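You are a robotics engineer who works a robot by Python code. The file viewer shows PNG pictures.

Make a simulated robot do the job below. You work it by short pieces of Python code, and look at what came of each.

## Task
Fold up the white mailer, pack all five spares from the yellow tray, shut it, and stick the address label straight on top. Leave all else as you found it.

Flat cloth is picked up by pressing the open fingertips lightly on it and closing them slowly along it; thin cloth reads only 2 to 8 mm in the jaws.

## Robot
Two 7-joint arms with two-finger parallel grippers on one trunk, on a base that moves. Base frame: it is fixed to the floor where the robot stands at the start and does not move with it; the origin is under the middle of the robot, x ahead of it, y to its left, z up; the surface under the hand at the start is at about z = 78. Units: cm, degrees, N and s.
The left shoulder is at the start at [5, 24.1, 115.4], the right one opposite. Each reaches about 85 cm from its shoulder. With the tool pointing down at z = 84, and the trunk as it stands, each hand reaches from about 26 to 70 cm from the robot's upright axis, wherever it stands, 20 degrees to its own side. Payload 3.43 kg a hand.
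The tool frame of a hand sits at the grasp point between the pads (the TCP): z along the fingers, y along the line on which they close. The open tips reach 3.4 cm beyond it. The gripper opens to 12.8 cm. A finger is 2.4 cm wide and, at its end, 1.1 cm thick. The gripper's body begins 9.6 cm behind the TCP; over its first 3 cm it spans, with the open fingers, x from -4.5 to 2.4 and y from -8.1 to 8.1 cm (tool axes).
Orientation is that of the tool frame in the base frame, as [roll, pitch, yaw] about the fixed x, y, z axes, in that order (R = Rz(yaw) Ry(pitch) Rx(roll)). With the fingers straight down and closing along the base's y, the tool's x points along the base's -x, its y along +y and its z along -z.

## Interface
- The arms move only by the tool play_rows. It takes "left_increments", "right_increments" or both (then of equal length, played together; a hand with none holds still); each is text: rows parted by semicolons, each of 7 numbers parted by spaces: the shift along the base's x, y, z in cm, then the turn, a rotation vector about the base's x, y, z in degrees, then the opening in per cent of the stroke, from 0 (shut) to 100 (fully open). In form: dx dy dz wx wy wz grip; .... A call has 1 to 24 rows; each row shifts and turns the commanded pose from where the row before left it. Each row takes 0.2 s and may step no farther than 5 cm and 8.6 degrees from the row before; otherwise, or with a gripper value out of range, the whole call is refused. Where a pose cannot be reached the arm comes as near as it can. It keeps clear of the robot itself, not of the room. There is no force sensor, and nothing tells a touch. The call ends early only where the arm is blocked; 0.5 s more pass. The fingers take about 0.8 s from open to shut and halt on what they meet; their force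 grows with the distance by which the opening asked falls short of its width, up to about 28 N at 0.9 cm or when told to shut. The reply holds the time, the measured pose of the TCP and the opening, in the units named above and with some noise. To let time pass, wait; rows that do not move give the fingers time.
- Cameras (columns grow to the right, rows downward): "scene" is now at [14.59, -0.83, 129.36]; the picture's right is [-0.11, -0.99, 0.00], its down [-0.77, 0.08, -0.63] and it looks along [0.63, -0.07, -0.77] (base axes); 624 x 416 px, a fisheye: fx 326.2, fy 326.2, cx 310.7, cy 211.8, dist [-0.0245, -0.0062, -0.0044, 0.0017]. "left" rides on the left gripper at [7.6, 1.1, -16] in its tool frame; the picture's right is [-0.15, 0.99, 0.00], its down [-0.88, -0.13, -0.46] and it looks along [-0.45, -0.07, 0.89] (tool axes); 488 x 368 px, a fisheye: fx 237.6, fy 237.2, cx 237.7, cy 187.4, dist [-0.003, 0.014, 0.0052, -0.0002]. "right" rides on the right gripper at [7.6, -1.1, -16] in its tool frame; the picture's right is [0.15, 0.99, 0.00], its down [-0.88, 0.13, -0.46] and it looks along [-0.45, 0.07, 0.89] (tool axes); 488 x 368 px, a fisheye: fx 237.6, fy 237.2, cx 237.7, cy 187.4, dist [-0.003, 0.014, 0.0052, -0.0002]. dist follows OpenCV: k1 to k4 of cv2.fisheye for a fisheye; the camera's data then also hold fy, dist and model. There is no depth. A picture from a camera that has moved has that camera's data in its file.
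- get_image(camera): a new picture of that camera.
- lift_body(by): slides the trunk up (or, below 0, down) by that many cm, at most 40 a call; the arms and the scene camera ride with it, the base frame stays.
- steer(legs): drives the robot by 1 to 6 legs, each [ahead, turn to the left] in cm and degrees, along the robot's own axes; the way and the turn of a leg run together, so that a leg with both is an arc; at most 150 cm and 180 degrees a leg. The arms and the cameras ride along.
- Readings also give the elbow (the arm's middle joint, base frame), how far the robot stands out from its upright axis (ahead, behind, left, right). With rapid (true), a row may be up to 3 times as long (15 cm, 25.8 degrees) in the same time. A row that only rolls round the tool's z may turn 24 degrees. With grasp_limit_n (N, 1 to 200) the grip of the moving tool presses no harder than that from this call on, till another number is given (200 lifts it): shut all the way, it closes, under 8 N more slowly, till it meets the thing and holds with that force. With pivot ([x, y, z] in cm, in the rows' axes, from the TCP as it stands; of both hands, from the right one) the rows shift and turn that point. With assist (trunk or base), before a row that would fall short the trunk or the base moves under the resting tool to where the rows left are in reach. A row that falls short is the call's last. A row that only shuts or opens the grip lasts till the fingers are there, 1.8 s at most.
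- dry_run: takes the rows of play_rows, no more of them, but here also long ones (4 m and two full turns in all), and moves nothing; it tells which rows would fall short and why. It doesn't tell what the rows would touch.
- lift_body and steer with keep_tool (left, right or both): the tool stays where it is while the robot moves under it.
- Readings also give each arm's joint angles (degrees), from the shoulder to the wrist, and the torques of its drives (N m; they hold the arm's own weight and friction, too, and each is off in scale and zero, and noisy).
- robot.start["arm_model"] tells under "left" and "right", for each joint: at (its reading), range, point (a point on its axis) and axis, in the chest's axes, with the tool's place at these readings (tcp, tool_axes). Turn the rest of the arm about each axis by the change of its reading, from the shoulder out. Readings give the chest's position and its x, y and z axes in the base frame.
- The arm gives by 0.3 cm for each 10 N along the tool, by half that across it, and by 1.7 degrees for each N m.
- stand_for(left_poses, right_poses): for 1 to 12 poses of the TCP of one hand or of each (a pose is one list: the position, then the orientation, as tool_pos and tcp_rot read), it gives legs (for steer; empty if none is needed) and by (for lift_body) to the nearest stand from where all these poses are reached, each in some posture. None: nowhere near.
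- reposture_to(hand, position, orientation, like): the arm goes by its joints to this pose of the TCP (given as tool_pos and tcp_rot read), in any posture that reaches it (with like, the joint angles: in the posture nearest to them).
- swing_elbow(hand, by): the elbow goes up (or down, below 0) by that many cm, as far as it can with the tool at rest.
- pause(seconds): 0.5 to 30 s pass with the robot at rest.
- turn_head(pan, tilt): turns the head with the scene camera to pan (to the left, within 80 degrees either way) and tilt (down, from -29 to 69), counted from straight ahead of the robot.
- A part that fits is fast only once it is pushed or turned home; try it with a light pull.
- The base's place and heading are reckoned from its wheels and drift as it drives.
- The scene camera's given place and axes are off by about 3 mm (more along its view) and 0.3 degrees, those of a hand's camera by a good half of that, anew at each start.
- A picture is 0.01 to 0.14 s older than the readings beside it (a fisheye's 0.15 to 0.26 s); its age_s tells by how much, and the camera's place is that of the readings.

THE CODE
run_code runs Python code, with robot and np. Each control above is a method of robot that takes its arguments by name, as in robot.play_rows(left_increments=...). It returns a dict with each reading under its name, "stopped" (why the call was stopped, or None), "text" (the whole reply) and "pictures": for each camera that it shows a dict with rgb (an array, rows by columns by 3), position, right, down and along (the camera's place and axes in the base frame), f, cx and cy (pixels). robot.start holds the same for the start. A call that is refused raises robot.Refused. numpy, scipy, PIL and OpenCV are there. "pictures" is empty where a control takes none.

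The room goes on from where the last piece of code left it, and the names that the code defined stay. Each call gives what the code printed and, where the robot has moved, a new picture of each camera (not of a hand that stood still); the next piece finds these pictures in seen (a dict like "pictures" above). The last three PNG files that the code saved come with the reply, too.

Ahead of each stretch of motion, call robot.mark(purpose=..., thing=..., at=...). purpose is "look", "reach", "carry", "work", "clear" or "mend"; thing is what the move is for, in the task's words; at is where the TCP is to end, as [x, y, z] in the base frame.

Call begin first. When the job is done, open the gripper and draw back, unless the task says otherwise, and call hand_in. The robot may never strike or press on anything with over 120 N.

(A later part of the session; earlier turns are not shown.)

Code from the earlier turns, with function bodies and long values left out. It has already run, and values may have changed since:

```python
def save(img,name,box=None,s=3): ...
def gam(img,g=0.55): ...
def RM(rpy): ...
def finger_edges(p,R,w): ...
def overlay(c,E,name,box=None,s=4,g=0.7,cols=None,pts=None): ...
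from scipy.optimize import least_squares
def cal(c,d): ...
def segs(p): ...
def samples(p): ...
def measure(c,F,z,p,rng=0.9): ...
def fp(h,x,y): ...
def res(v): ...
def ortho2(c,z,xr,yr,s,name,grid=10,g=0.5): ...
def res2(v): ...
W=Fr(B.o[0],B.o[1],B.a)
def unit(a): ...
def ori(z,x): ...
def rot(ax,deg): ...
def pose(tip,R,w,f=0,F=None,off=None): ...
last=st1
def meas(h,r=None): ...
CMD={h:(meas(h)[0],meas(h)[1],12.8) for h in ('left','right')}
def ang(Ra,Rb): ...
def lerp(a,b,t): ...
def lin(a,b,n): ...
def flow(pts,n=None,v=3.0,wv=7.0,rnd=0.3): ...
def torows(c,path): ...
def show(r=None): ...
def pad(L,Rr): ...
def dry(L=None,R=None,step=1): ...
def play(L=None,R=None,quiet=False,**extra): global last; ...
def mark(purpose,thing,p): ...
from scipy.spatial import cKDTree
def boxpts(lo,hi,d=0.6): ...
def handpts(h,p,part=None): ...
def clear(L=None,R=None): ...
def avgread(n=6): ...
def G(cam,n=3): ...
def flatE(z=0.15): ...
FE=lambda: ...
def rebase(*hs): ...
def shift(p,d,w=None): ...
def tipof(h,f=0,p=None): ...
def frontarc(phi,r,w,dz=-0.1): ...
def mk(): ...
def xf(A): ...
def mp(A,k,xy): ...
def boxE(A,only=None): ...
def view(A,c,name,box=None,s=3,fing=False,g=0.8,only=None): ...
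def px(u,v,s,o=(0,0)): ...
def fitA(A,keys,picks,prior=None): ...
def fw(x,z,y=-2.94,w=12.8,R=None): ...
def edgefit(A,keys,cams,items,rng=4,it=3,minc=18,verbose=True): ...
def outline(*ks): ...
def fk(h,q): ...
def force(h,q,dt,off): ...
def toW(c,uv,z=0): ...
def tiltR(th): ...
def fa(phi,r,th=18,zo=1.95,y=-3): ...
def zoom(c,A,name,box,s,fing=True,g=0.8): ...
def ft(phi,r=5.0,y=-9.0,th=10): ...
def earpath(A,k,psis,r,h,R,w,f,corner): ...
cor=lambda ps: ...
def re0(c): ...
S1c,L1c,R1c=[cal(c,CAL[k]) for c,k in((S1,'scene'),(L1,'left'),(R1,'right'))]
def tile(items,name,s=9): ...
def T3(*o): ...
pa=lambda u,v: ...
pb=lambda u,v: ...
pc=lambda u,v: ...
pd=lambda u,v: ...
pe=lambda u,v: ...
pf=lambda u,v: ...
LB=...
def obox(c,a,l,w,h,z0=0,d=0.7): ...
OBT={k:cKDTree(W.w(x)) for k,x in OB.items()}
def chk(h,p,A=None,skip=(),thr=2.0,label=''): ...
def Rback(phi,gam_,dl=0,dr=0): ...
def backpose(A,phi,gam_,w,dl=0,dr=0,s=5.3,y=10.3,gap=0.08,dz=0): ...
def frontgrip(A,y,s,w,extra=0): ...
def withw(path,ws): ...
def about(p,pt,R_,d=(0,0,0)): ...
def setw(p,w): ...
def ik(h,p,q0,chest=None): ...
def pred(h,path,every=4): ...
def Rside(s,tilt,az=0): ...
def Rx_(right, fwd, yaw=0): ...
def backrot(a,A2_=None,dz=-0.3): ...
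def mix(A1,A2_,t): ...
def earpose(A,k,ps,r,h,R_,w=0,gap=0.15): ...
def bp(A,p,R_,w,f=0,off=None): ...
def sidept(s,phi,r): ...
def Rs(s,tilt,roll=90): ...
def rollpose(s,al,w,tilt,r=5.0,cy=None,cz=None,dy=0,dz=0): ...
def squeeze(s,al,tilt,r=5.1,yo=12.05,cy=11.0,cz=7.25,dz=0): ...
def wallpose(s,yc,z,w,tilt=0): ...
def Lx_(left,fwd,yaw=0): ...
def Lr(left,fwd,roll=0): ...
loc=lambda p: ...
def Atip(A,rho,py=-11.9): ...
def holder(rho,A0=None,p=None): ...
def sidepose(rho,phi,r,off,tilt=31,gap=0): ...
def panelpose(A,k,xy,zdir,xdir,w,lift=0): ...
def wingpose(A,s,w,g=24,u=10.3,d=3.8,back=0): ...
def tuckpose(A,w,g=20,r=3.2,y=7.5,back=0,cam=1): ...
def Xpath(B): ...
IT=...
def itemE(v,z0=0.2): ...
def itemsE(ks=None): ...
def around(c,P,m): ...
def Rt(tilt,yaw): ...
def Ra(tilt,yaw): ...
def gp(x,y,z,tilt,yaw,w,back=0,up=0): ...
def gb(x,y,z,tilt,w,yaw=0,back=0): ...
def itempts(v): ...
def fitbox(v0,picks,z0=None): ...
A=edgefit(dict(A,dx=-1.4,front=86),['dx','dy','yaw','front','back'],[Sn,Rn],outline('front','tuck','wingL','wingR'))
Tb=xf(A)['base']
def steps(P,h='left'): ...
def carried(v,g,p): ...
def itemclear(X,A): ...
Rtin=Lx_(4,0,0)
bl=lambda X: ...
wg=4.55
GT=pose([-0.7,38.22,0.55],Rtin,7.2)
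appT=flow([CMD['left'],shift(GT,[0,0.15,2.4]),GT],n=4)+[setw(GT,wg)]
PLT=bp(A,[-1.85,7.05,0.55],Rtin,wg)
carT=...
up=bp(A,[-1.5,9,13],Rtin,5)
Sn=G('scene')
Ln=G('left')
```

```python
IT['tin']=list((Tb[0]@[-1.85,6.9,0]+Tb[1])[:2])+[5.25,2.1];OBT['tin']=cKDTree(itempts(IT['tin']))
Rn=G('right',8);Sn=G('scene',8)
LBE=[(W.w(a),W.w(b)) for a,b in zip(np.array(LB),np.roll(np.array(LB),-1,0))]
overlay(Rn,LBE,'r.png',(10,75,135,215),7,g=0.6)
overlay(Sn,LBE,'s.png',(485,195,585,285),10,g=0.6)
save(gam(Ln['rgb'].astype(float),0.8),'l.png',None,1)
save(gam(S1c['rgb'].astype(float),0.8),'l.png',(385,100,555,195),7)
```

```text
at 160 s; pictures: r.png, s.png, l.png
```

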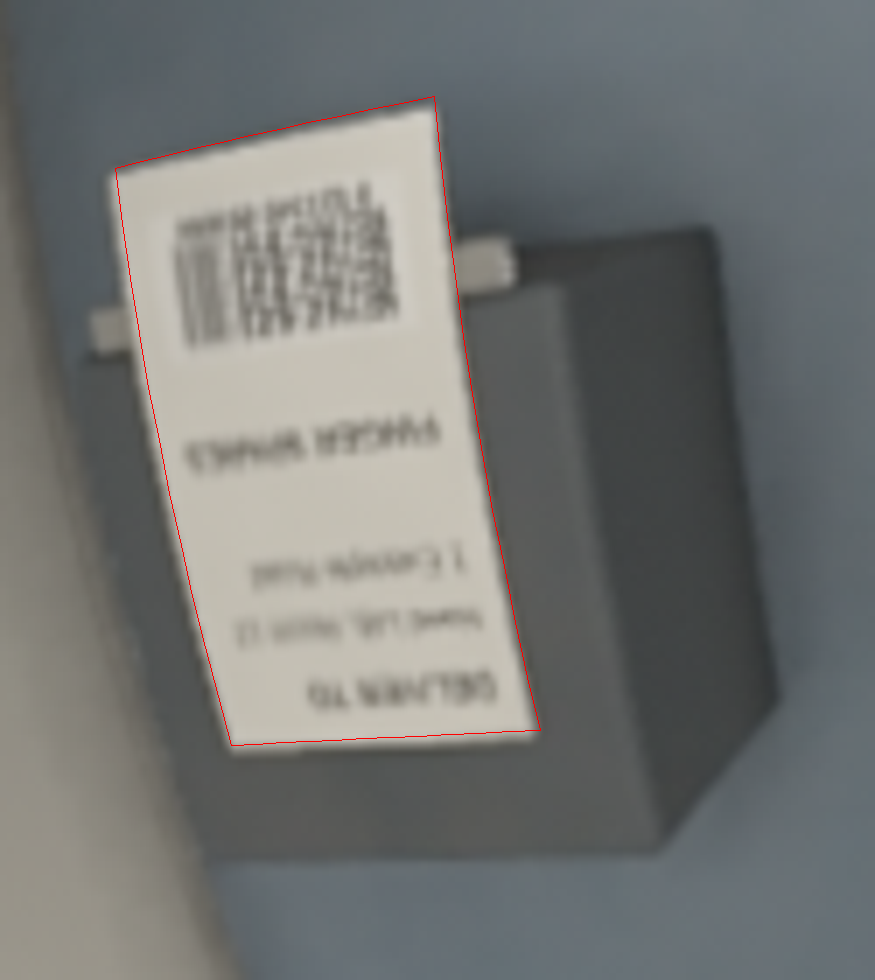

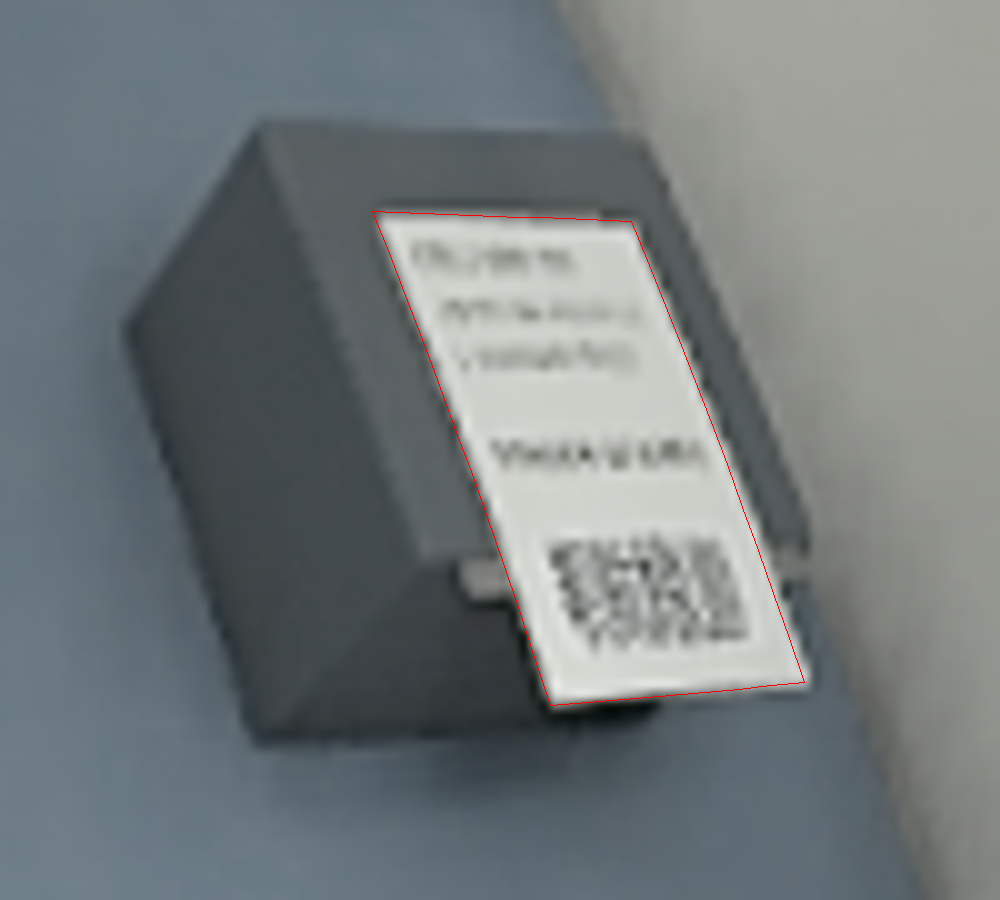

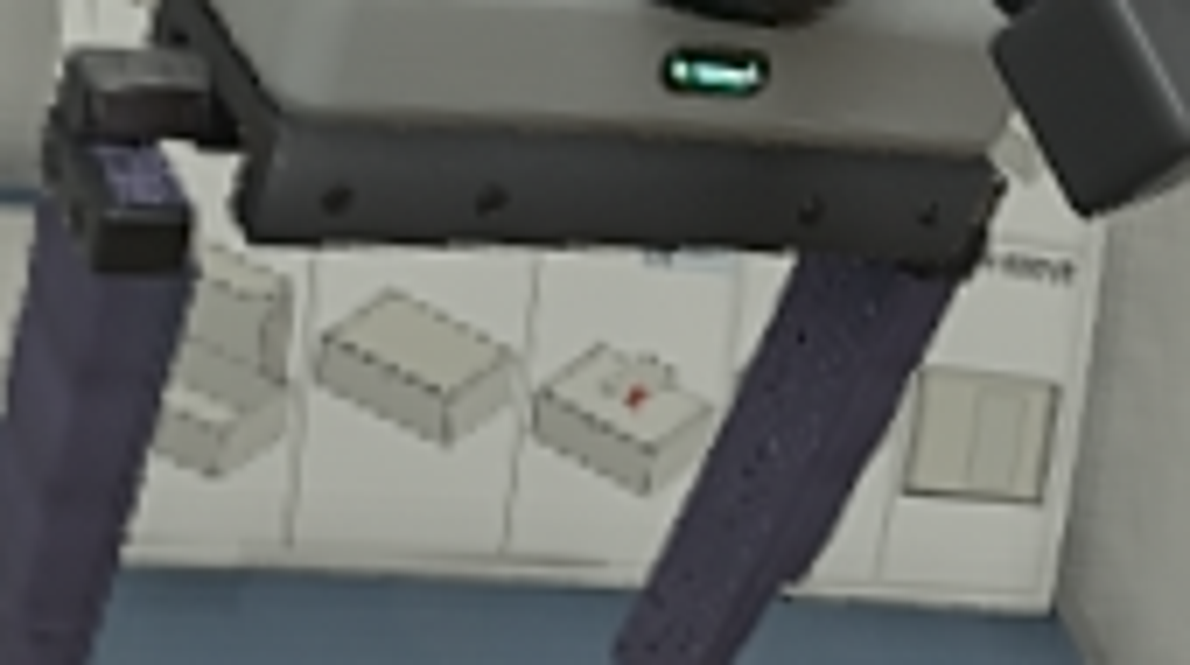

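```python
def wingpose(A,s,w,g=22,u=10.3,d=3.8,back=0):
    c,sn=np.cos(np.radians(g)),np.sin(np.radians(g));out=np.array([-sn,s*c,0])
    return panelpose(A,'wingL' if s>0 else 'wingR',(14.84+u+back*c,s*(10.61+d+back*sn)),[-c,-s*sn,0],-out,w)
for sh in (5,6.5,8):
    B=dict(A,dx=A['dx']+sh);print('--- shift',sh)
    up=bp(B,[-1.5,9,13],Rtin,5)
    for g in (20,30,38):
        TP=[tuckpose(dict(B,tuck=t,back=86+3.5*min(1,t/50)),0,g=g,r=3.3-(g-30)*0.05,y=7.6) for t in np.linspace(0,115,9)]
        mid=lerp(up,TP[0],0.5);mid=(mid[0]+W.R@[0,8,3],mid[1],3)
        r=robot.dry_run(left_increments=torows(CMD['left'],[up,mid]+TP));print('tuck g',g,r['text'][:150])
    XL,XR,st=Xpath(dict(B,tuck=45,back=89))
    r=robot.dry_run(left_increments=torows(CMD['left'],[up]+XL),right_increments=torows(CMD['right'],[shift(CMD['right'],[3,3,6])]+XR));print(r['text'][:700])
```

```text
--- shift 5
tuck g 20 left hand would fall short: row 11 (row 11: joint 7 at its end (1 is at the shoulder); short by 0.7 cm and 7.0 degrees; another posture of the arm rea
tuck g 30 left hand would fall short: row 11 (row 11: joint 7 at its end (1 is at the shoulder); short by 0.7 cm and 7.0 degrees; another posture of the arm rea
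tuck g 38 every row is in reach
right hand would fall short: row 11 (row 11: joint 3, 5 at its end (1 is at the shoulder); short by 0.4 cm and 1.0 degrees; another posture of the arm reaches the last pose; with assist the robot looks for a place from which the rows are in reach)
--- shift 6.5
tuck g 20 left hand would fall short: row 11 (row 11: joint 7 at its end (1 is at the shoulder); short by 0.9 cm and 8.0 degrees; another posture of the arm rea
tuck g 30 left hand would fall short: row 11 (row 11: joint 7 at its end (1 is at the shoulder); short by 0.7 cm and 8.0 degrees; another posture of the arm rea
tuck g 38 every row is in reach
right hand would fall short: row 11 (row 11: joint 3, 5 at its end (1 is at the shoulder); short by 0.5 cm and 2.0 degrees; another posture of the arm reaches the last pose; with assist the robot looks for a place from which the rows are in reach)
--- shift 8
tuck g 20 left hand would fall short: row 11 (row 11: joint 7 at its end (1 is at the shoulder); short by 0.8 cm and 9.0 degrees; another posture of the arm rea
tuck g 30 left hand would fall short: row 11 (row 11: joint 7 at its end (1 is at the shoulder); short by 0.7 cm and 8.0 degrees; another posture of the arm rea
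tuck g 38 every row is in reach
right hand would fall short: row 11 (row 11: joint 3, 5 at its end (1 is at the shoulder); short by 0.6 cm and 2.0 degrees; another posture of the arm reaches the last pose; with assist the robot looks for a place from which the rows are in reach)
at 160 s; pictures: scene
```

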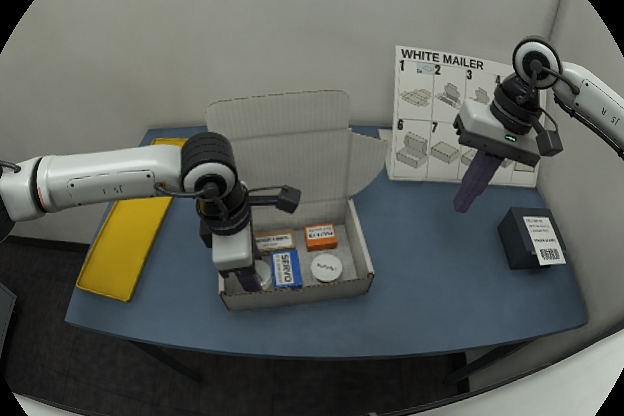

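```python
def Xpath(B,g=15,u=9.8,d=4.6,end=47):
    st=[dict(B,wingL=a,wingR=a,lid=l) for a,l in ((0,0),(16,0),(32,0),(48,0),(64,3),(80,8),(92,15),(96,25),(96,37),(96,end))]
    return [wingpose(a,1,0,g,u,d) for a in st],[wingpose(a,-1,0,g,u,d) for a in st],st
for sh in (0,3,6):
    B=dict(A,dx=A['dx']+sh);print('--- shift',sh)
    up=bp(B,[-1.5,9,13],Rtin,5)
    for g in (30,38):
        TP=[tuckpose(dict(B,tuck=t,back=86+3.5*min(1,t/50)),0,g=g,r=3.3-(g-30)*0.05,y=7.6) for t in np.linspace(0,112,9)]
        mid=lerp(up,TP[0],0.5);mid=(mid[0]+W.R@[0,8,3],mid[1],3)
        r=robot.dry_run(left_increments=torows(CMD['left'],[up,mid]+TP));print('tuck g',g,r['text'][:150])
    for end in (48,53):
        XL,XR,st=Xpath(dict(B,tuck=45,back=90),end=end)
        r=robot.dry_run(left_increments=torows(CMD['left'],[up]+XL),right_increments=torows(CMD['right'],[shift(CMD['right'],[3,3,6])]+XR));print(end,r['text'][:500])
XL,XR,st=Xpath(dict(A,tuck=45,back=90),end=48);clear(XL,XR)
for i in range(4,10): chk('left',XL[i],st[i],skip=('wingL',),thr=3,label=str(i))
pred('left',lin(CMD['left'],XL[0],8)+XL,3);pred('right',lin(CMD['right'],XR[0],8)+XR,3)
```

```text
--- shift 0
tuck g 30 left hand would fall short: row 11 (row 11: joint 7 at its end (1 is at the shoulder); short by 0.3 cm and 4.0 degrees; another posture of the arm rea
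tuck g 38 every row is in reach
48 left hand would fall short: row 11 (row 11: the arm would meet the robot's body; short by 0.6 cm and 2.0 degrees; the last pose is in reach with the trunk moved by -30.0 cm; with assist the robot looks for a place from which the rows are in reach)
right hand would fall short: row 10, 11 (row 10: joint 4 at its end (1 is at the shoulder); short by 1.4 cm and 6.0 degrees; another posture of the arm reaches the last pose; with assist the robot looks for a place from which the rows are in reach)
53 left hand would fall short: row 11 (row 11: the arm would meet the robot's body; short by 1.7 cm and 7.0 degrees; the last pose is in reach with the trunk moved by -30.0 cm; with assist the robot looks for a place from which the rows are in reach)
right hand would fall short: row 10, 11 (row 10: joint 4 at its end (1 is at the shoulder); short by 1.4 cm and 6.0 degrees; no clear posture reaches the last pose from here; it does with the base -10.0 cm ahead and 0.0 to the left; it does with the to
--- shift 3
tuck g 30 left hand would fall short: row 11 (row 11: joint 7 at its end (1 is at the shoulder); short by 0.4 cm and 4.0 degrees; another posture of the arm rea
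tuck g 38 every row is in reach
48 every row is in reach
53 right hand would fall short: row 11 (row 11: joint 3, 5 at its end (1 is at the shoulder); short by 0.3 cm and 1.0 degrees; another posture of the arm reaches the last pose; with assist the robot looks for a place from which the rows are in reach)
--- shift 6
tuck g 30 left hand would fall short: row 11 (row 11: the arm would meet the robot's body; short by 0.4 cm and 5.0 degrees; another posture of the arm reaches t
tuck g 38 every row is in reach
48 every row is in reach
53 right hand would fall short: row 11 (row 11: joint 3, 5 at its end (1 is at the shoulder); short by 0.5 cm and 2.0 degrees; another posture of the arm reaches the last pose; with assist the robot looks for a place from which the rows are in reach)
hand-hand [20.2 18.5 17.1 15.9 13.8  9.6  6.5  4.6  4.6  4.6] body over table L 11.8 R 11.8
4 f: tuck 2.5 | b: 
5 f: tuck 1.6 | b: tuck 2.9
6 f: tuck 1.1 | b: tuck 2.5
7 f: tuck 1.0 | b: tuck 2.4
8 f: tuck 1.0 | b: tuck 2.4
9 f: tuck 1.0 inL 2.0 spL 2.0 outL 2.1 feL 2.4 | b: tuck 2.4
left 0 [  86   28 -100  102  -94   74  -13] elbow [-12.6  40.5  35.1] 0.00
left 3 [ 91  35 -94 100 -86  77 -23] elbow [-14.3  43.8  37.5] 0.00
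left 6 [ 95  39 -89  93 -79  82 -34] elbow [-15.6  45.7  39.4] 0.00
left 9 [ 98  43 -90  98 -80  80 -16] elbow [-17.   47.3  40.4] 0.00
left 12 [103  40 -95 117 -94  79  54] elbow [-16.4  46.   42.9] 0.00
left 15 [ 103   24 -106  135 -125   93  123] elbow [-12.2  38.4  43.1] 0.00
left 17 [  91    5 -129  138 -156  117  149] elbow [-9.7 28.7 36.6] 0.00
right 0 [  96   60  -91  104  -80   89 -111] elbow [-23.3 -46.4  39.1] 0.00
right 3 [ 97  51 -91  95 -77  88 -84] elbow [-19.6 -43.4  39.8] 0.00
right 6 [ 98  43 -91  87 -74  86 -58] elbow [-16.7 -40.3  40.4] 0.00
right 9 [100  44 -93  93 -76  80 -28] elbow [-17.3 -40.9  41.1] 0.00
right 12 [106  45 -99 115 -91  75  42] elbow [-18.1 -41.2  43.4] 0.00
right 15 [ 104   35 -109  140 -129   86  114] elbow [-14.7 -36.8  43.1] 0.00
right 17 [  89   20 -132  144 -173  111  137] elbow [-11.  -30.   35.4] 0.00
at 160 s; pictures: scene
```

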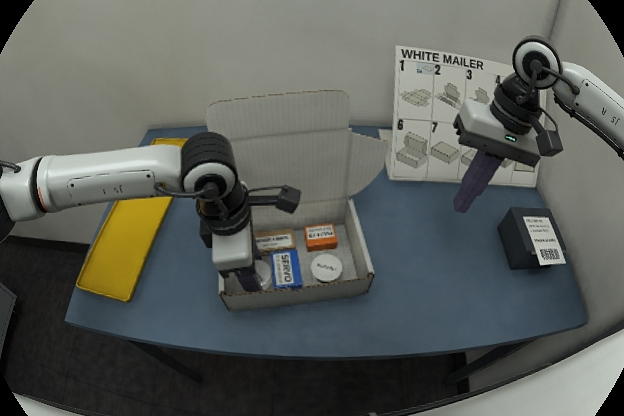

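```python
for sh,hz in ((8,0),(8,5),(8,10),(6,5),(6,10)):
    B=dict(A,dx=A['dx']+sh,dz=hz);print('--- shift',sh,'lower',hz)
    up=bp(B,[-1.5,9,13],Rtin,5)
    TP=[tuckpose(dict(B,tuck=t,back=86+3.5*min(1,t/50)),0,g=38,r=2.9,y=7.6) for t in np.linspace(0,120,9)]
    mid=lerp(up,TP[0],0.5);mid=(mid[0]+W.R@[0,8,3],mid[1],3)
    r=robot.dry_run(left_increments=torows(CMD['left'],[up,mid]+TP));print('tuck',r['text'][:130])
    XL,XR,st=Xpath(dict(B,tuck=45,back=90),end=45)
    for l in (50,55,60,65):
        a=dict(st[-1],lid=l);XL.append(wingpose(a,1,0,15,9.8,4.6));XR.append(wingpose(a,-1,0,15,9.8,4.6))
    r=robot.dry_run(left_increments=torows(CMD['left'],[up]+XL),right_increments=torows(CMD['right'],[shift(CMD['right'],[3,3,6])]+XR));print([t[:130] for t in r['text'].split('\n')])
```

```text
--- shift 8 lower 0
tuck every row is in reach
['right hand would fall short: row 13, 14, 15 (row 13: joint 3, 5 at its end (1 is at the shoulder); short by 1.2 cm and 5.0 degrees']
--- shift 8 lower 5
tuck every row is in reach
['right hand would fall short: row 14, 15 (row 14: joint 3, 5 at its end (1 is at the shoulder); short by 1.0 cm and 4.0 degrees; an']
--- shift 8 lower 10
tuck every row is in reach
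['right hand would fall short: row 15 (row 15: joint 3, 5 at its end (1 is at the shoulder); short by 0.7 cm and 3.0 degrees; anothe']
--- shift 6 lower 5
tuck every row is in reach
['right hand would fall short: row 14, 15 (row 14: joint 3, 5 at its end (1 is at the shoulder); short by 0.7 cm and 3.0 degrees; an']
--- shift 6 lower 10
tuck every row is in reach
['right hand would fall short: row 12, 13, 14, 15 (row 12: joint 4 at its end (1 is at the shoulder); short by 1.0 cm and 4.0 degree']
at 160 s; pictures: scene
```

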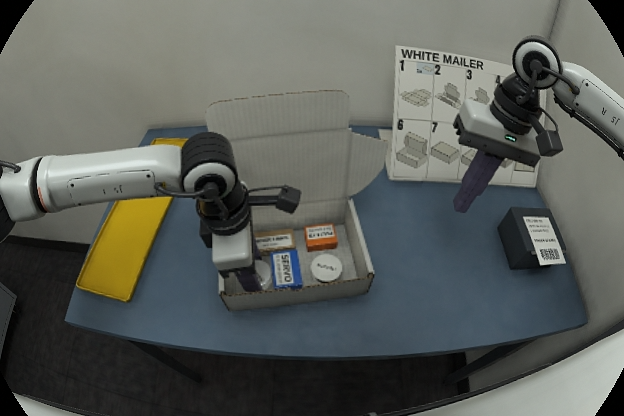

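```python
robot.mark(purpose='reach',thing='lid of the white mailer',at=[round(float(x),1) for x in tuckpose(A,3,g=38,r=2.9,y=7.6)[0]])
last=robot.steer(legs=[[-8,0]],keep_tool='both')
print(last['text'][:900]);show()
Sn=G('scene');Ln=G('left');Rn=G('right')
A2=edgefit(A,['dx','dy','yaw','front','back'],[Sn,Rn],outline('front','tuck','wingL','wingR'),rng=6,it=4)
view(A2,Sn,'s.png',(150,60,450,310),3.5);view(A2,Ln,'l.png',(90,20,400,260),3);view(A2,Rn,'r.png',(300,50,488,320),3.5)
```

```text
t: 162.2
left_tool_pos: [45.96, 20.87, 82.27]
left_tcp_rot: [-179.6, -4.3, -67.4]
left_width: 6.07
left_joint angles: [83.9, 19.7, -98.7, 82.5, -92.8, 74.6, -24.0]
left_joint torques: [15.67, -0.28, 6.7, 0.67, -0.05, -0.02, 0.05]
left_elbow: [22.86, 41.36, 111.92]
right_tool_pos: [59.17, -11.09, 95.27]
right_tcp_rot: [174.2, -1.8, -174.9]
right_width: 0.0
right_joint angles: [94.5, 51.7, -90.1, 86.9, -82.3, 90.0, -129.5]
right_joint torques: [13.27, -0.83, 4.97, -0.55, 0.1, -0.15, 0.25]
right_elbow: [41.51, -36.65, 117.07]
trunk travel left (down, up): [-32.4, 7.7]
robot x, y, heading: [1.0, -1.61, 20.2]
stands out: [56.2, 28.0, 39.2, 53.3]
chest position: [1.1, -1.28, 115.38]
chest axes: [[0.9401, 0.3408, 0.0003], [-0.3408, 0.9401, -0.0001], [-0.0003, 0.0, 1.0]]
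head pan, tilt: [-6.3, 50.7]
left tip [-4.13  8.74  0.78] err [-0.29 -0.2   0.18] [-0.28 -0.41  0.14] w 6.07/6.10 q [ 84  20 -99  82 -93  75 -24] tq [15.67 -0.28  6.7   0.67 -0.05 -0.02  0.05] elb [-18.95  36.1   33.82]
right tip [ -2.59 -25.19  13.79] err [-0.58 -0.2  -0.21] [0.07 0.24 0.2 ] w 0.00/0.00 q [  94   52  -90   87  -82   90 -130] tq [13.27 -0.83  4.97 -0.55  0.1  -0.15  0.25] elb [-27.86 -43.61  38.97]
t 162.2 stopped None chest z 115.38
{'dx': -1.75, 'yaw': 2.74, 'dy': 2.0, 'dz': 0, 'front': 88.66, 'ry': 0, 'feL': 90, 'feR': 90, 'back': 85.8, 'rx': 0, 'lid': 0, 'beL': 90, 'beR': 90, 'outR': 90, 'spR': 90, 'inR': 90, 'outL': 90, 'spL': 90, 'inL': 90} 41 med res 0.27
at 162 s; pictures: scene, right, left, s.png, l.png, r.png
```

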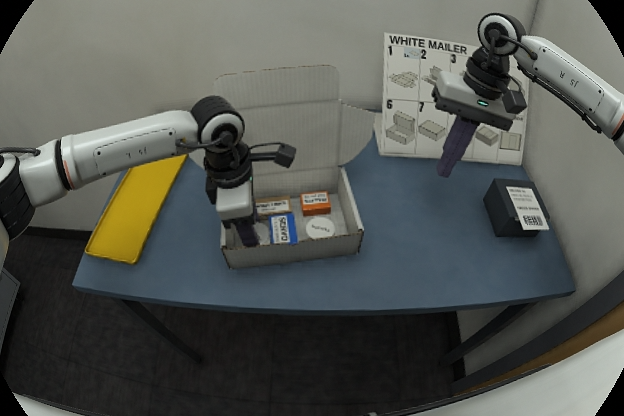

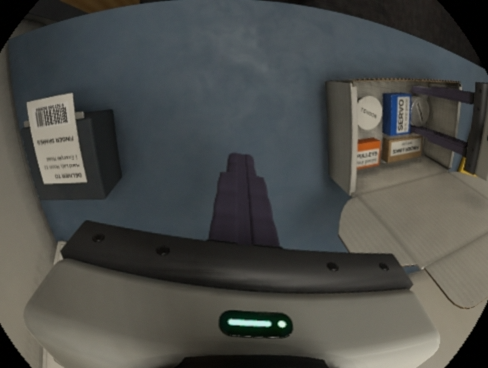

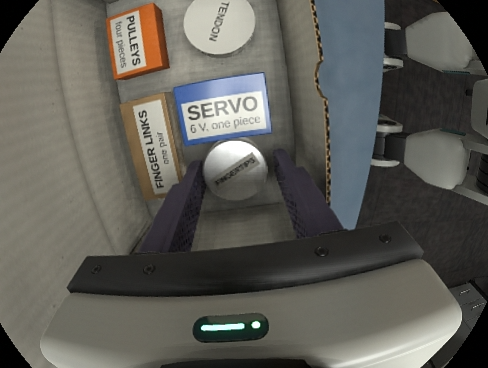

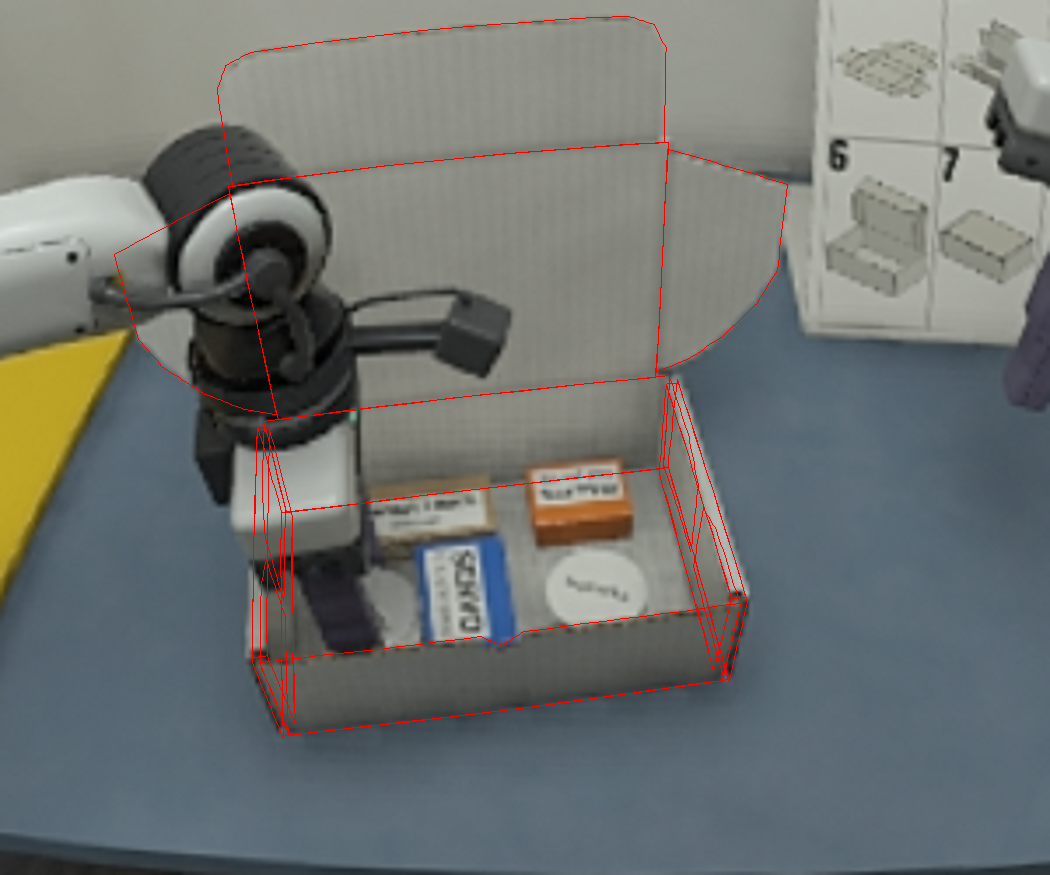

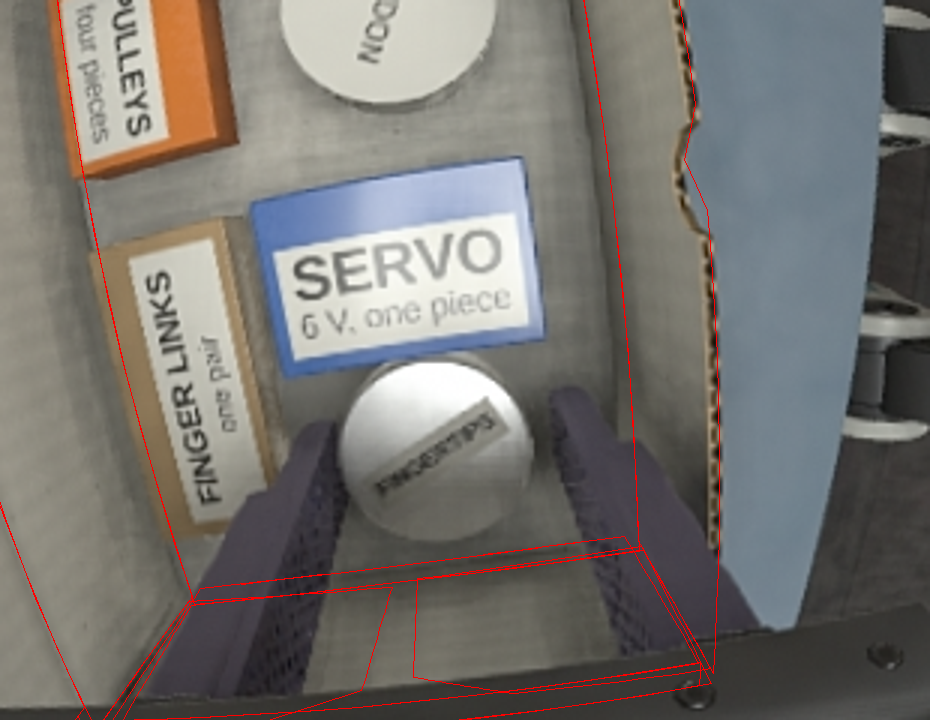

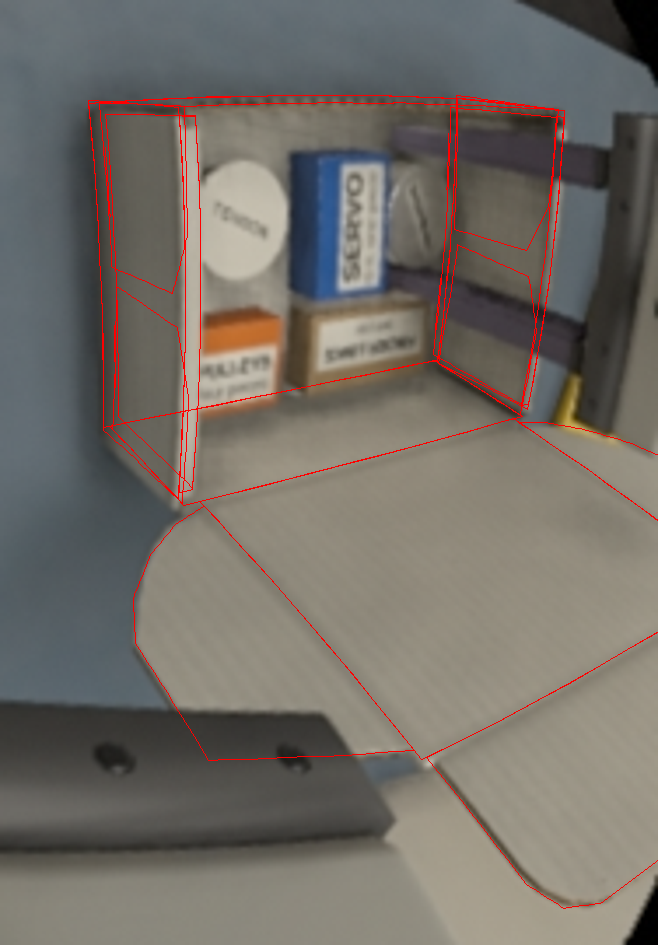

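```python
A=A2;Tb=xf(A)['base']
gT,rT,yT=38,2.9,7.6
PT=tuckpose(A,4.0,g=gT,r=rT,y=yT,back=5.0);PT0=tuckpose(A,4.0,g=gT,r=rT,y=yT)
c0=CMD['left']
v1=shift(c0,[0.2,0.1,9.5]);v2=bp(A,[1.5,14,22],Lx_(26,2),4.5);v3=tuckpose(A,4.0,g=gT,r=rT,y=yT,back=8.5)
v3=(v3[0]+W.R@[-1.0,0,0],lerp(v2,v3,0.85)[1],4.0)
Lp=flow([c0,v1,v2,v3,PT],n=16,rnd=0.42)
for p in Lp: chk('left',p,A,thr=3,label=str(np.round(tipof('left',0,p),1)))
WR=wingpose(A,-1,4.0,15,9.8,4.6,back=5.0)
r0=CMD['right'];rv=lerp(r0,WR,0.55);rv=shift(rv,[-0.5,-3,3.5])
Rp=flow([r0,rv,WR],n=14,rnd=0.45)
for p in Rp: chk('right',p,A,thr=4,label='R '+str(np.round(tipof('right',0,p),1)))
TP=[tuckpose(dict(A,tuck=t,back=A['back']+3.5*min(1,t/50)),0,g=gT,r=rT,y=yT) for t in np.linspace(0,116,15)]
for t,p in list(zip(np.linspace(0,116,15),TP))[::2]: chk('left',p,dict(A,tuck=t,back=A['back']+3.5*min(1,t/50)),skip=('tuck',),thr=3,label='tuck %d'%t)
clear(Lp+TP,Rp);steps(Lp);steps(Rp,'right');pred('right',Rp,4);r=dry(Lp+TP,Rp)
```

```text
[-3.8  9.   2. ] f: brown 0.4 tin 0.4 front 1.3 base 1.9 table 1.9 blue 2.1 spL 2.4 inL 2.4 feL 2.8 beL 2.8 | b: 
[-3.8  9.   4.5] f: front 1.4 brown 2.4 tin 2.4 inL 2.6 spL 2.6 blue 2.7 feL 2.9 beL 3.0 | b: 
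[-3.7  9.1  7.1] f: front 2.0 inL 2.7 spL 2.7 | b: 
[-3.5  9.4  9.5] f:  | b: 
[-3.2 10.2 11.7] f:  | b: 
[-2.8 11.3 13.9] f:  | b: 
[-2.3 12.5 16. ] f:  | b: 
[-1.8 13.7 18.1] f:  | b: 
[-1.2 14.9 20.2] f:  | b: 
[-0.2 15.7 22.2] f:  | b: 
[ 1.1 16.2 24.2] f:  | b: 
[ 2.8 16.5 26.1] f:  | b: 
[ 4.6 16.7 28. ] f:  | b: 
[ 6.2 16.6 29.5] f:  | b: 
[ 7.1 14.9 28.7] f: tuck 2.9 | b: 
[ 7.4 14.  28. ] f: tuck 2.4 | b: 
R [ -1.6 -24.8  14.6] f:  | b: 
R [ -0.9 -24.4  15.7] f:  | b: 
R [ -0.2 -24.   16.8] f:  | b: 
R [  0.5 -23.5  17.9] f:  | b: 
R [  1.2 -23.1  19. ] f:  | b: 
R [  1.9 -22.6  19.9] f:  | b: 
R [  2.7 -21.9  20.7] f:  | b: 
R [  3.5 -21.   21.3] f:  | b: 
R [  4.3 -20.   21.7] f:  | b: 
R [  5.2 -18.7  21.8] f: wingR 3.6 | b: 
R [  6.  -17.4  21.8] f: wingR 2.9 | b: 
R [  6.9 -16.   21.8] f: wingR 2.6 | b: 
R [  7.8 -14.7  21.8] f: wingR 2.7 | b: 
R [  8.2 -14.   21.9] f: wingR 2.9 | b: 
tuck 0 f: lid 2.0 | b: 
tuck 16 f: lid 2.0 | b: 
tuck 33 f: lid 2.0 | b: 
tuck 49 f: lid 2.0 | b: 
tuck 66 f: lid 2.0 | b: 
tuck 82 f: lid 2.0 wingL 3.0 | b: 
tuck 99 f: lid 1.7 wingL 2.8 | b: 
tuck 116 f: lid 1.3 wingL 2.3 | b: 
hand-hand [19.5 19.2 19.3 20.1 21.7 23.1 24.4 25.7 27.1 28.4 29.6 30.5 28.8 27.6 26.5 26.  22.5 22.5 22.4 22.4 22.4 22.3 22.3 22.3 22.3 22.3 22.3 22.3 22.3 22.3 22.3] body over table L 7.8 R 26.3
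16 rows; max step 2.5 cm 5.5 deg
14 rows; max step 1.6 cm 5.7 deg
right 0 [  95   49  -90   84  -82   91 -127] elbow [-27.2 -43.   39.2] 0.00
right 4 [  99   41  -89   69  -77   97 -110] elbow [-24.4 -39.5  41.1] 0.00
right 8 [101  30 -89  53 -74 100 -92] elbow [-21.6 -34.7  42.5] 0.00
right 12 [100  16 -90  31 -72 100 -77] elbow [-18.9 -27.2  42.6] 0.00
right 13 [100  14 -90  27 -72 101 -76] elbow [-18.7 -26.   42.6] 0.00
every row is in reach
at 162 s; pictures: scene
```

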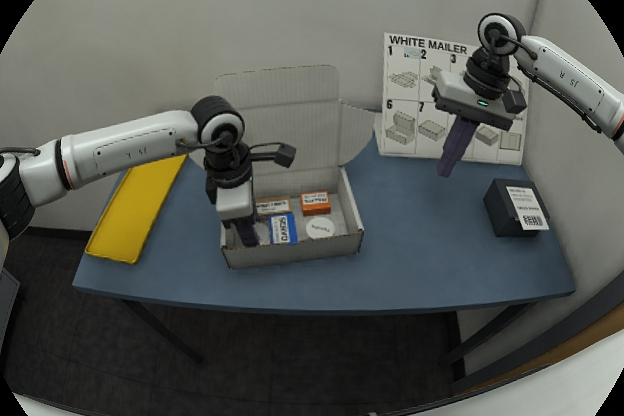

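```python
v3=tuckpose(A,4.0,g=gT,r=rT,y=yT,back=7.2);v3=(v3[0]+W.R@[-0.8,0,0],lerp(v2,v3,0.88)[1],4.0)
Lp=flow([c0,v1,v2,v3,PT],n=14,rnd=0.45)
for p in Lp[8:]: chk('left',p,A,thr=3,label=str(np.round(tipof('left',0,p),1)))
steps(Lp)
mark('reach','tuck flap of the white mailer',PT0)
play(Lp,Rp)
Sn=G('scene');Ln=G('left');Rn=G('right')
view(A,Sn,'s.png',(150,30,450,280),3.5);view(A,Ln,'l.png',None,2);view(A,Rn,'r.png',None,2)
```

```text
[-0.3 15.4 21.8] f:  | b: 
[ 1.2 15.9 23.9] f:  | b: 
[ 3.2 15.9 26. ] f: tuck 2.5 | b: 
[ 5.3 15.9 28. ] f: tuck 2.8 | b: 
[ 6.9 15.  28.7] f: tuck 2.9 | b: 
[ 7.4 14.  28. ] f: tuck 2.4 | b: 
14 rows; max step 2.8 cm 6.5 deg
left tip [ 7.01 13.68 28.05] err [-0.35 -0.3  -0.  ] [-0.3   0.02  0.21] w 4.03/4.00 q [ 88  31 -68  50 -55  86 -62] tq [18.41 -0.57  5.22  1.68  0.7  -0.12 -0.02] elb [-21.19  41.99  37.37]
right tip [  7.56 -14.21  21.8 ] err [-0.68 -0.17 -0.06] [ 0.14 -0.04  0.15] w 4.31/4.00 q [100  16 -88  32 -73 100 -73] tq [17.62 -2.25  2.57 -1.09  0.39  0.17  0.17] elb [-18.93 -27.45  42.37]
t 165.8 stopped None chest z 115.38
at 166 s; pictures: scene, right, left, s.png, l.png, r.png
```

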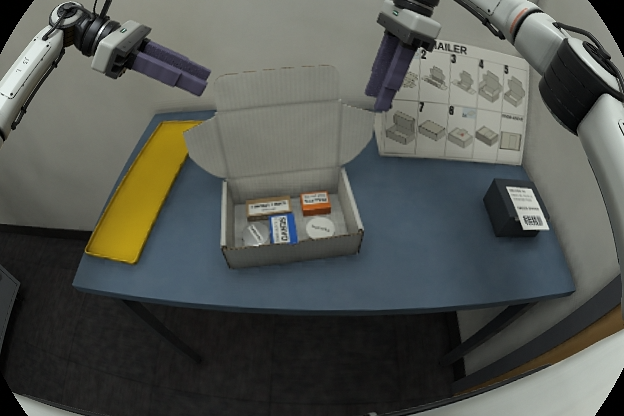

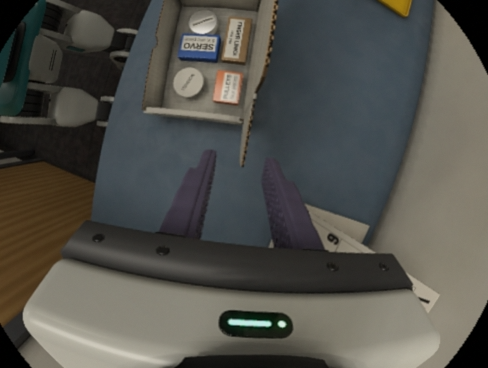

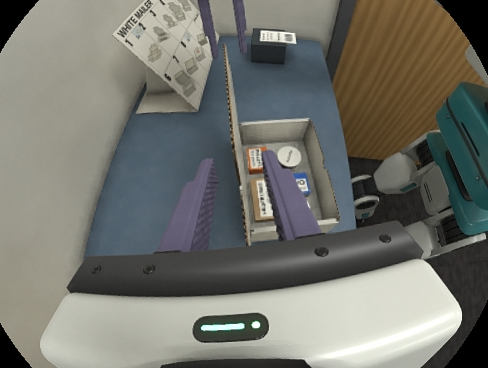

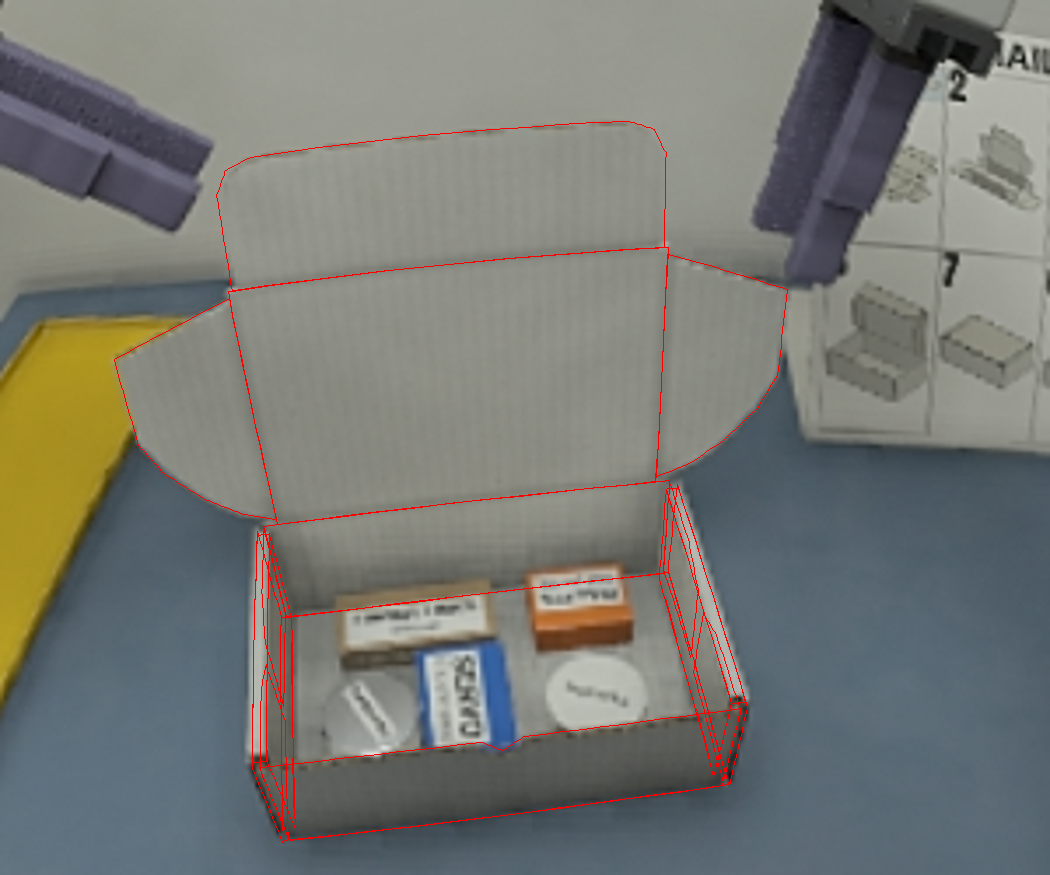

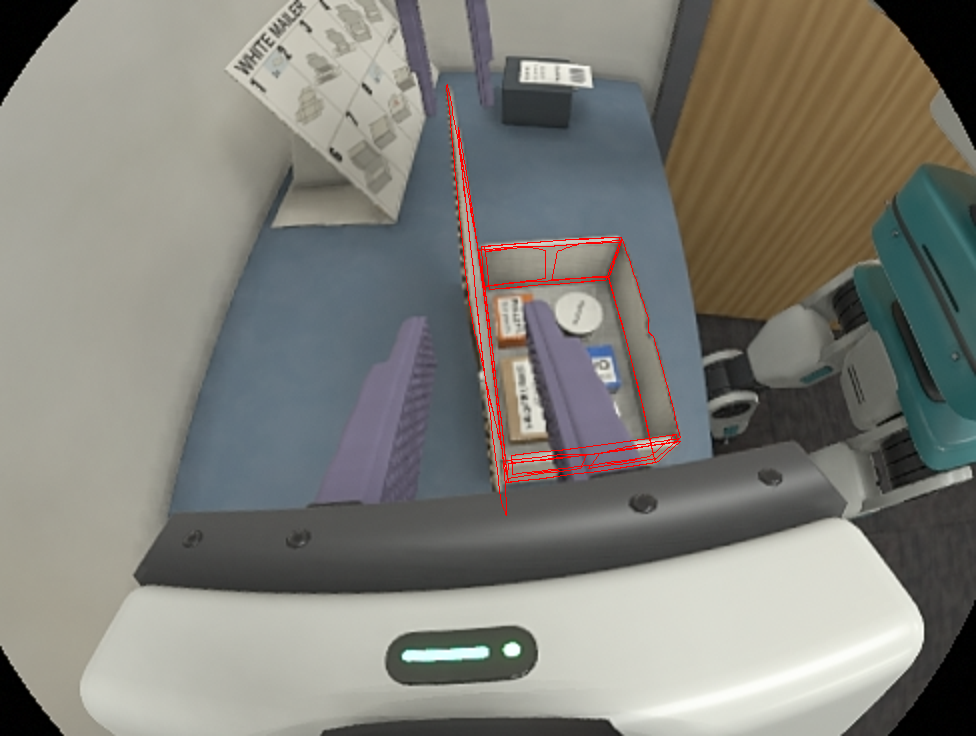

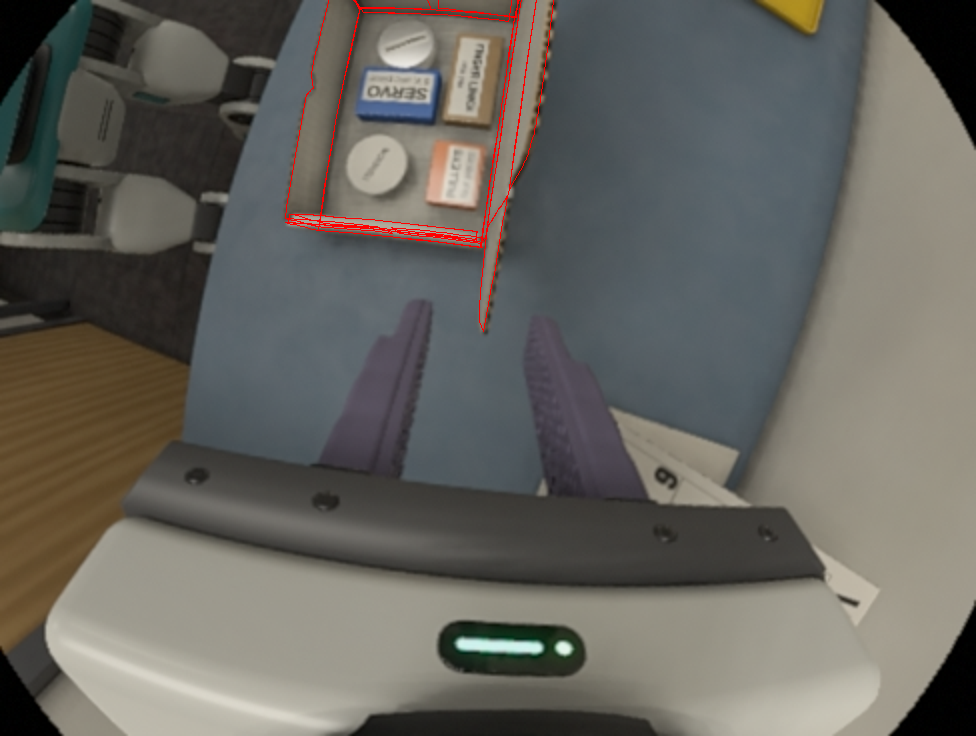

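```python
CMD['right']=shift(CMD['right'],[-0.35,0,-0.05]);CMD['left']=shift(CMD['left'],[-0.15,-0.05,0])
oL_=[0.2,0.2,-0.05]
PT0=shift(tuckpose(A,3.0,g=gT,r=rT,y=yT),oL_)
app=flow([CMD['left'],PT0],n=3)+[setw(PT0,0)]
mark('reach','tuck flap of the white mailer',PT0)
play(app);tq0=np.array(last['left_joint torques'])
ts_=[3,9,17,25,33,41,49,57,65,73,81,89,97,105,112,116]
def Atuck(t): return dict(A,tuck=t-3.3*min(1,t/50)*0,back=A['back']+3.3*min(1,t/70))
TP=[shift(tuckpose(Atuck(t),0,g=gT,r=rT,y=yT),oL_) for t in ts_]
steps(TP);r=dry(TP)
```

```text
left tip [ 7.25 10.02 25.1 ] err [-0.26 -0.22  0.18] [-0.2   0.03  0.01] w 0.17/0.00 q [ 86  28 -69  51 -57  82 -62] tq [18.66 -0.97  5.49  1.09  0.78 -0.04 -0.03] elb [-20.48  40.41  35.79]
right tip [  7.55 -14.17  21.79] err [-0.33 -0.13 -0.02] [0.14 0.05 0.18] w 3.99/4.00 q [100  16 -88  32 -73 100 -73] tq [17.66 -1.12  2.24 -0.88  0.36  0.02  0.13] elb [-18.93 -27.45  42.37]
t 167.6 stopped None chest z 115.38
16 rows; max step 0.9 cm 8.4 deg
every row is in reach
at 168 s; pictures: scene, right, left
```

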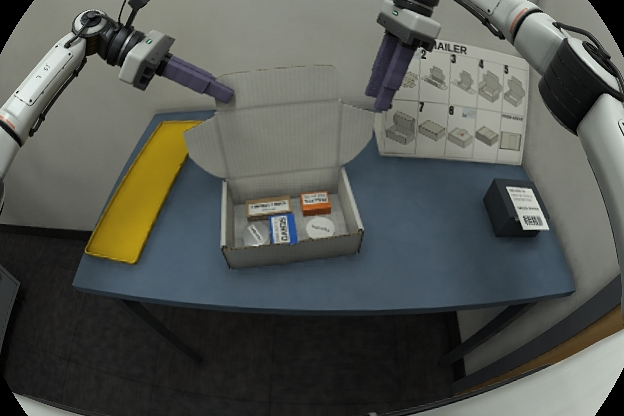

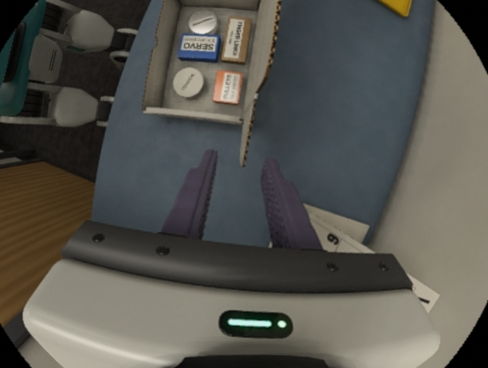

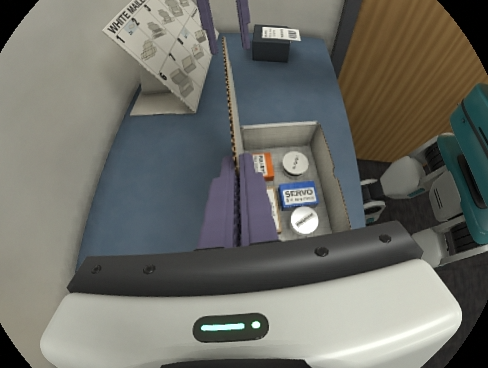

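```python
pred('left',TP,2)
mark('work','tuck flap of the white mailer',TP[-1])
play(TP[:8])
print(force('left',last['left_joint angles'],np.zeros(7),[0,0,3.4])[0])
Sn=G('scene');Ln=G('left');Rn=G('right');At=Atuck(57)
view(At,Sn,'s.png',(150,30,450,280),3.5);view(At,Ln,'l.png',None,2);view(At,Rn,'r.png',(120,0,340,190),4)
```

```text
left 0 [ 85  30 -69  56 -58  79 -63] elbow [-21.2  41.4  35.5] 0.00
left 2 [ 81  39 -68  76 -64  65 -64] elbow [-24.   45.8  34.2] 0.00
left 4 [ 76  48 -68  93 -72  50 -67] elbow [-27.2  49.3  32.8] 0.00
left 6 [ 71  54 -69 105 -84  34 -70] elbow [-30.2  51.6  31.5] 0.00
left 8 [  64   58  -71  113 -101   18  -71] elbow [-32.6  52.9  30.1] 0.00
left 10 [  50   58  -64  114 -126    6  -68] elbow [-34.5  52.7  26.3] 0.00
left 12 [  38   53  -57  109 -139   -6  -76] elbow [-35.9  51.4  22.2] 0.00
left 14 [  34   49  -57  100 -148  -21  -85] elbow [-35.9  49.7  19.8] 0.00
left 15 [  34   47  -58   97 -150  -25  -87] elbow [-35.7  49.1  19.3] 0.00
left tip [ 3.69  9.76 23.82] err [-0.18 -0.29  0.1 ] [-0.24  0.3  -0.26] w 0.17/0.00 q [ 68  57 -70 110 -91  26 -71] tq [11.99  1.98  7.82  0.8  -0.02 -0.92 -0.29] elb [-31.39  52.21  30.85]
right tip [  7.53 -14.18  21.8 ] err [-0.35 -0.14 -0.01] [ 0.14 -0.04  0.15] w 3.99/4.00 q [100  16 -89  32 -72 100 -73] tq [17.91 -0.52  2.72 -0.57  0.35  0.04  0.26] elb [-19.22 -27.75  42.5 ]
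t 169.9 stopped None chest z 115.35
[0. 0. 0.]
at 170 s; pictures: scene, left, s.png, l.png, r.png
```

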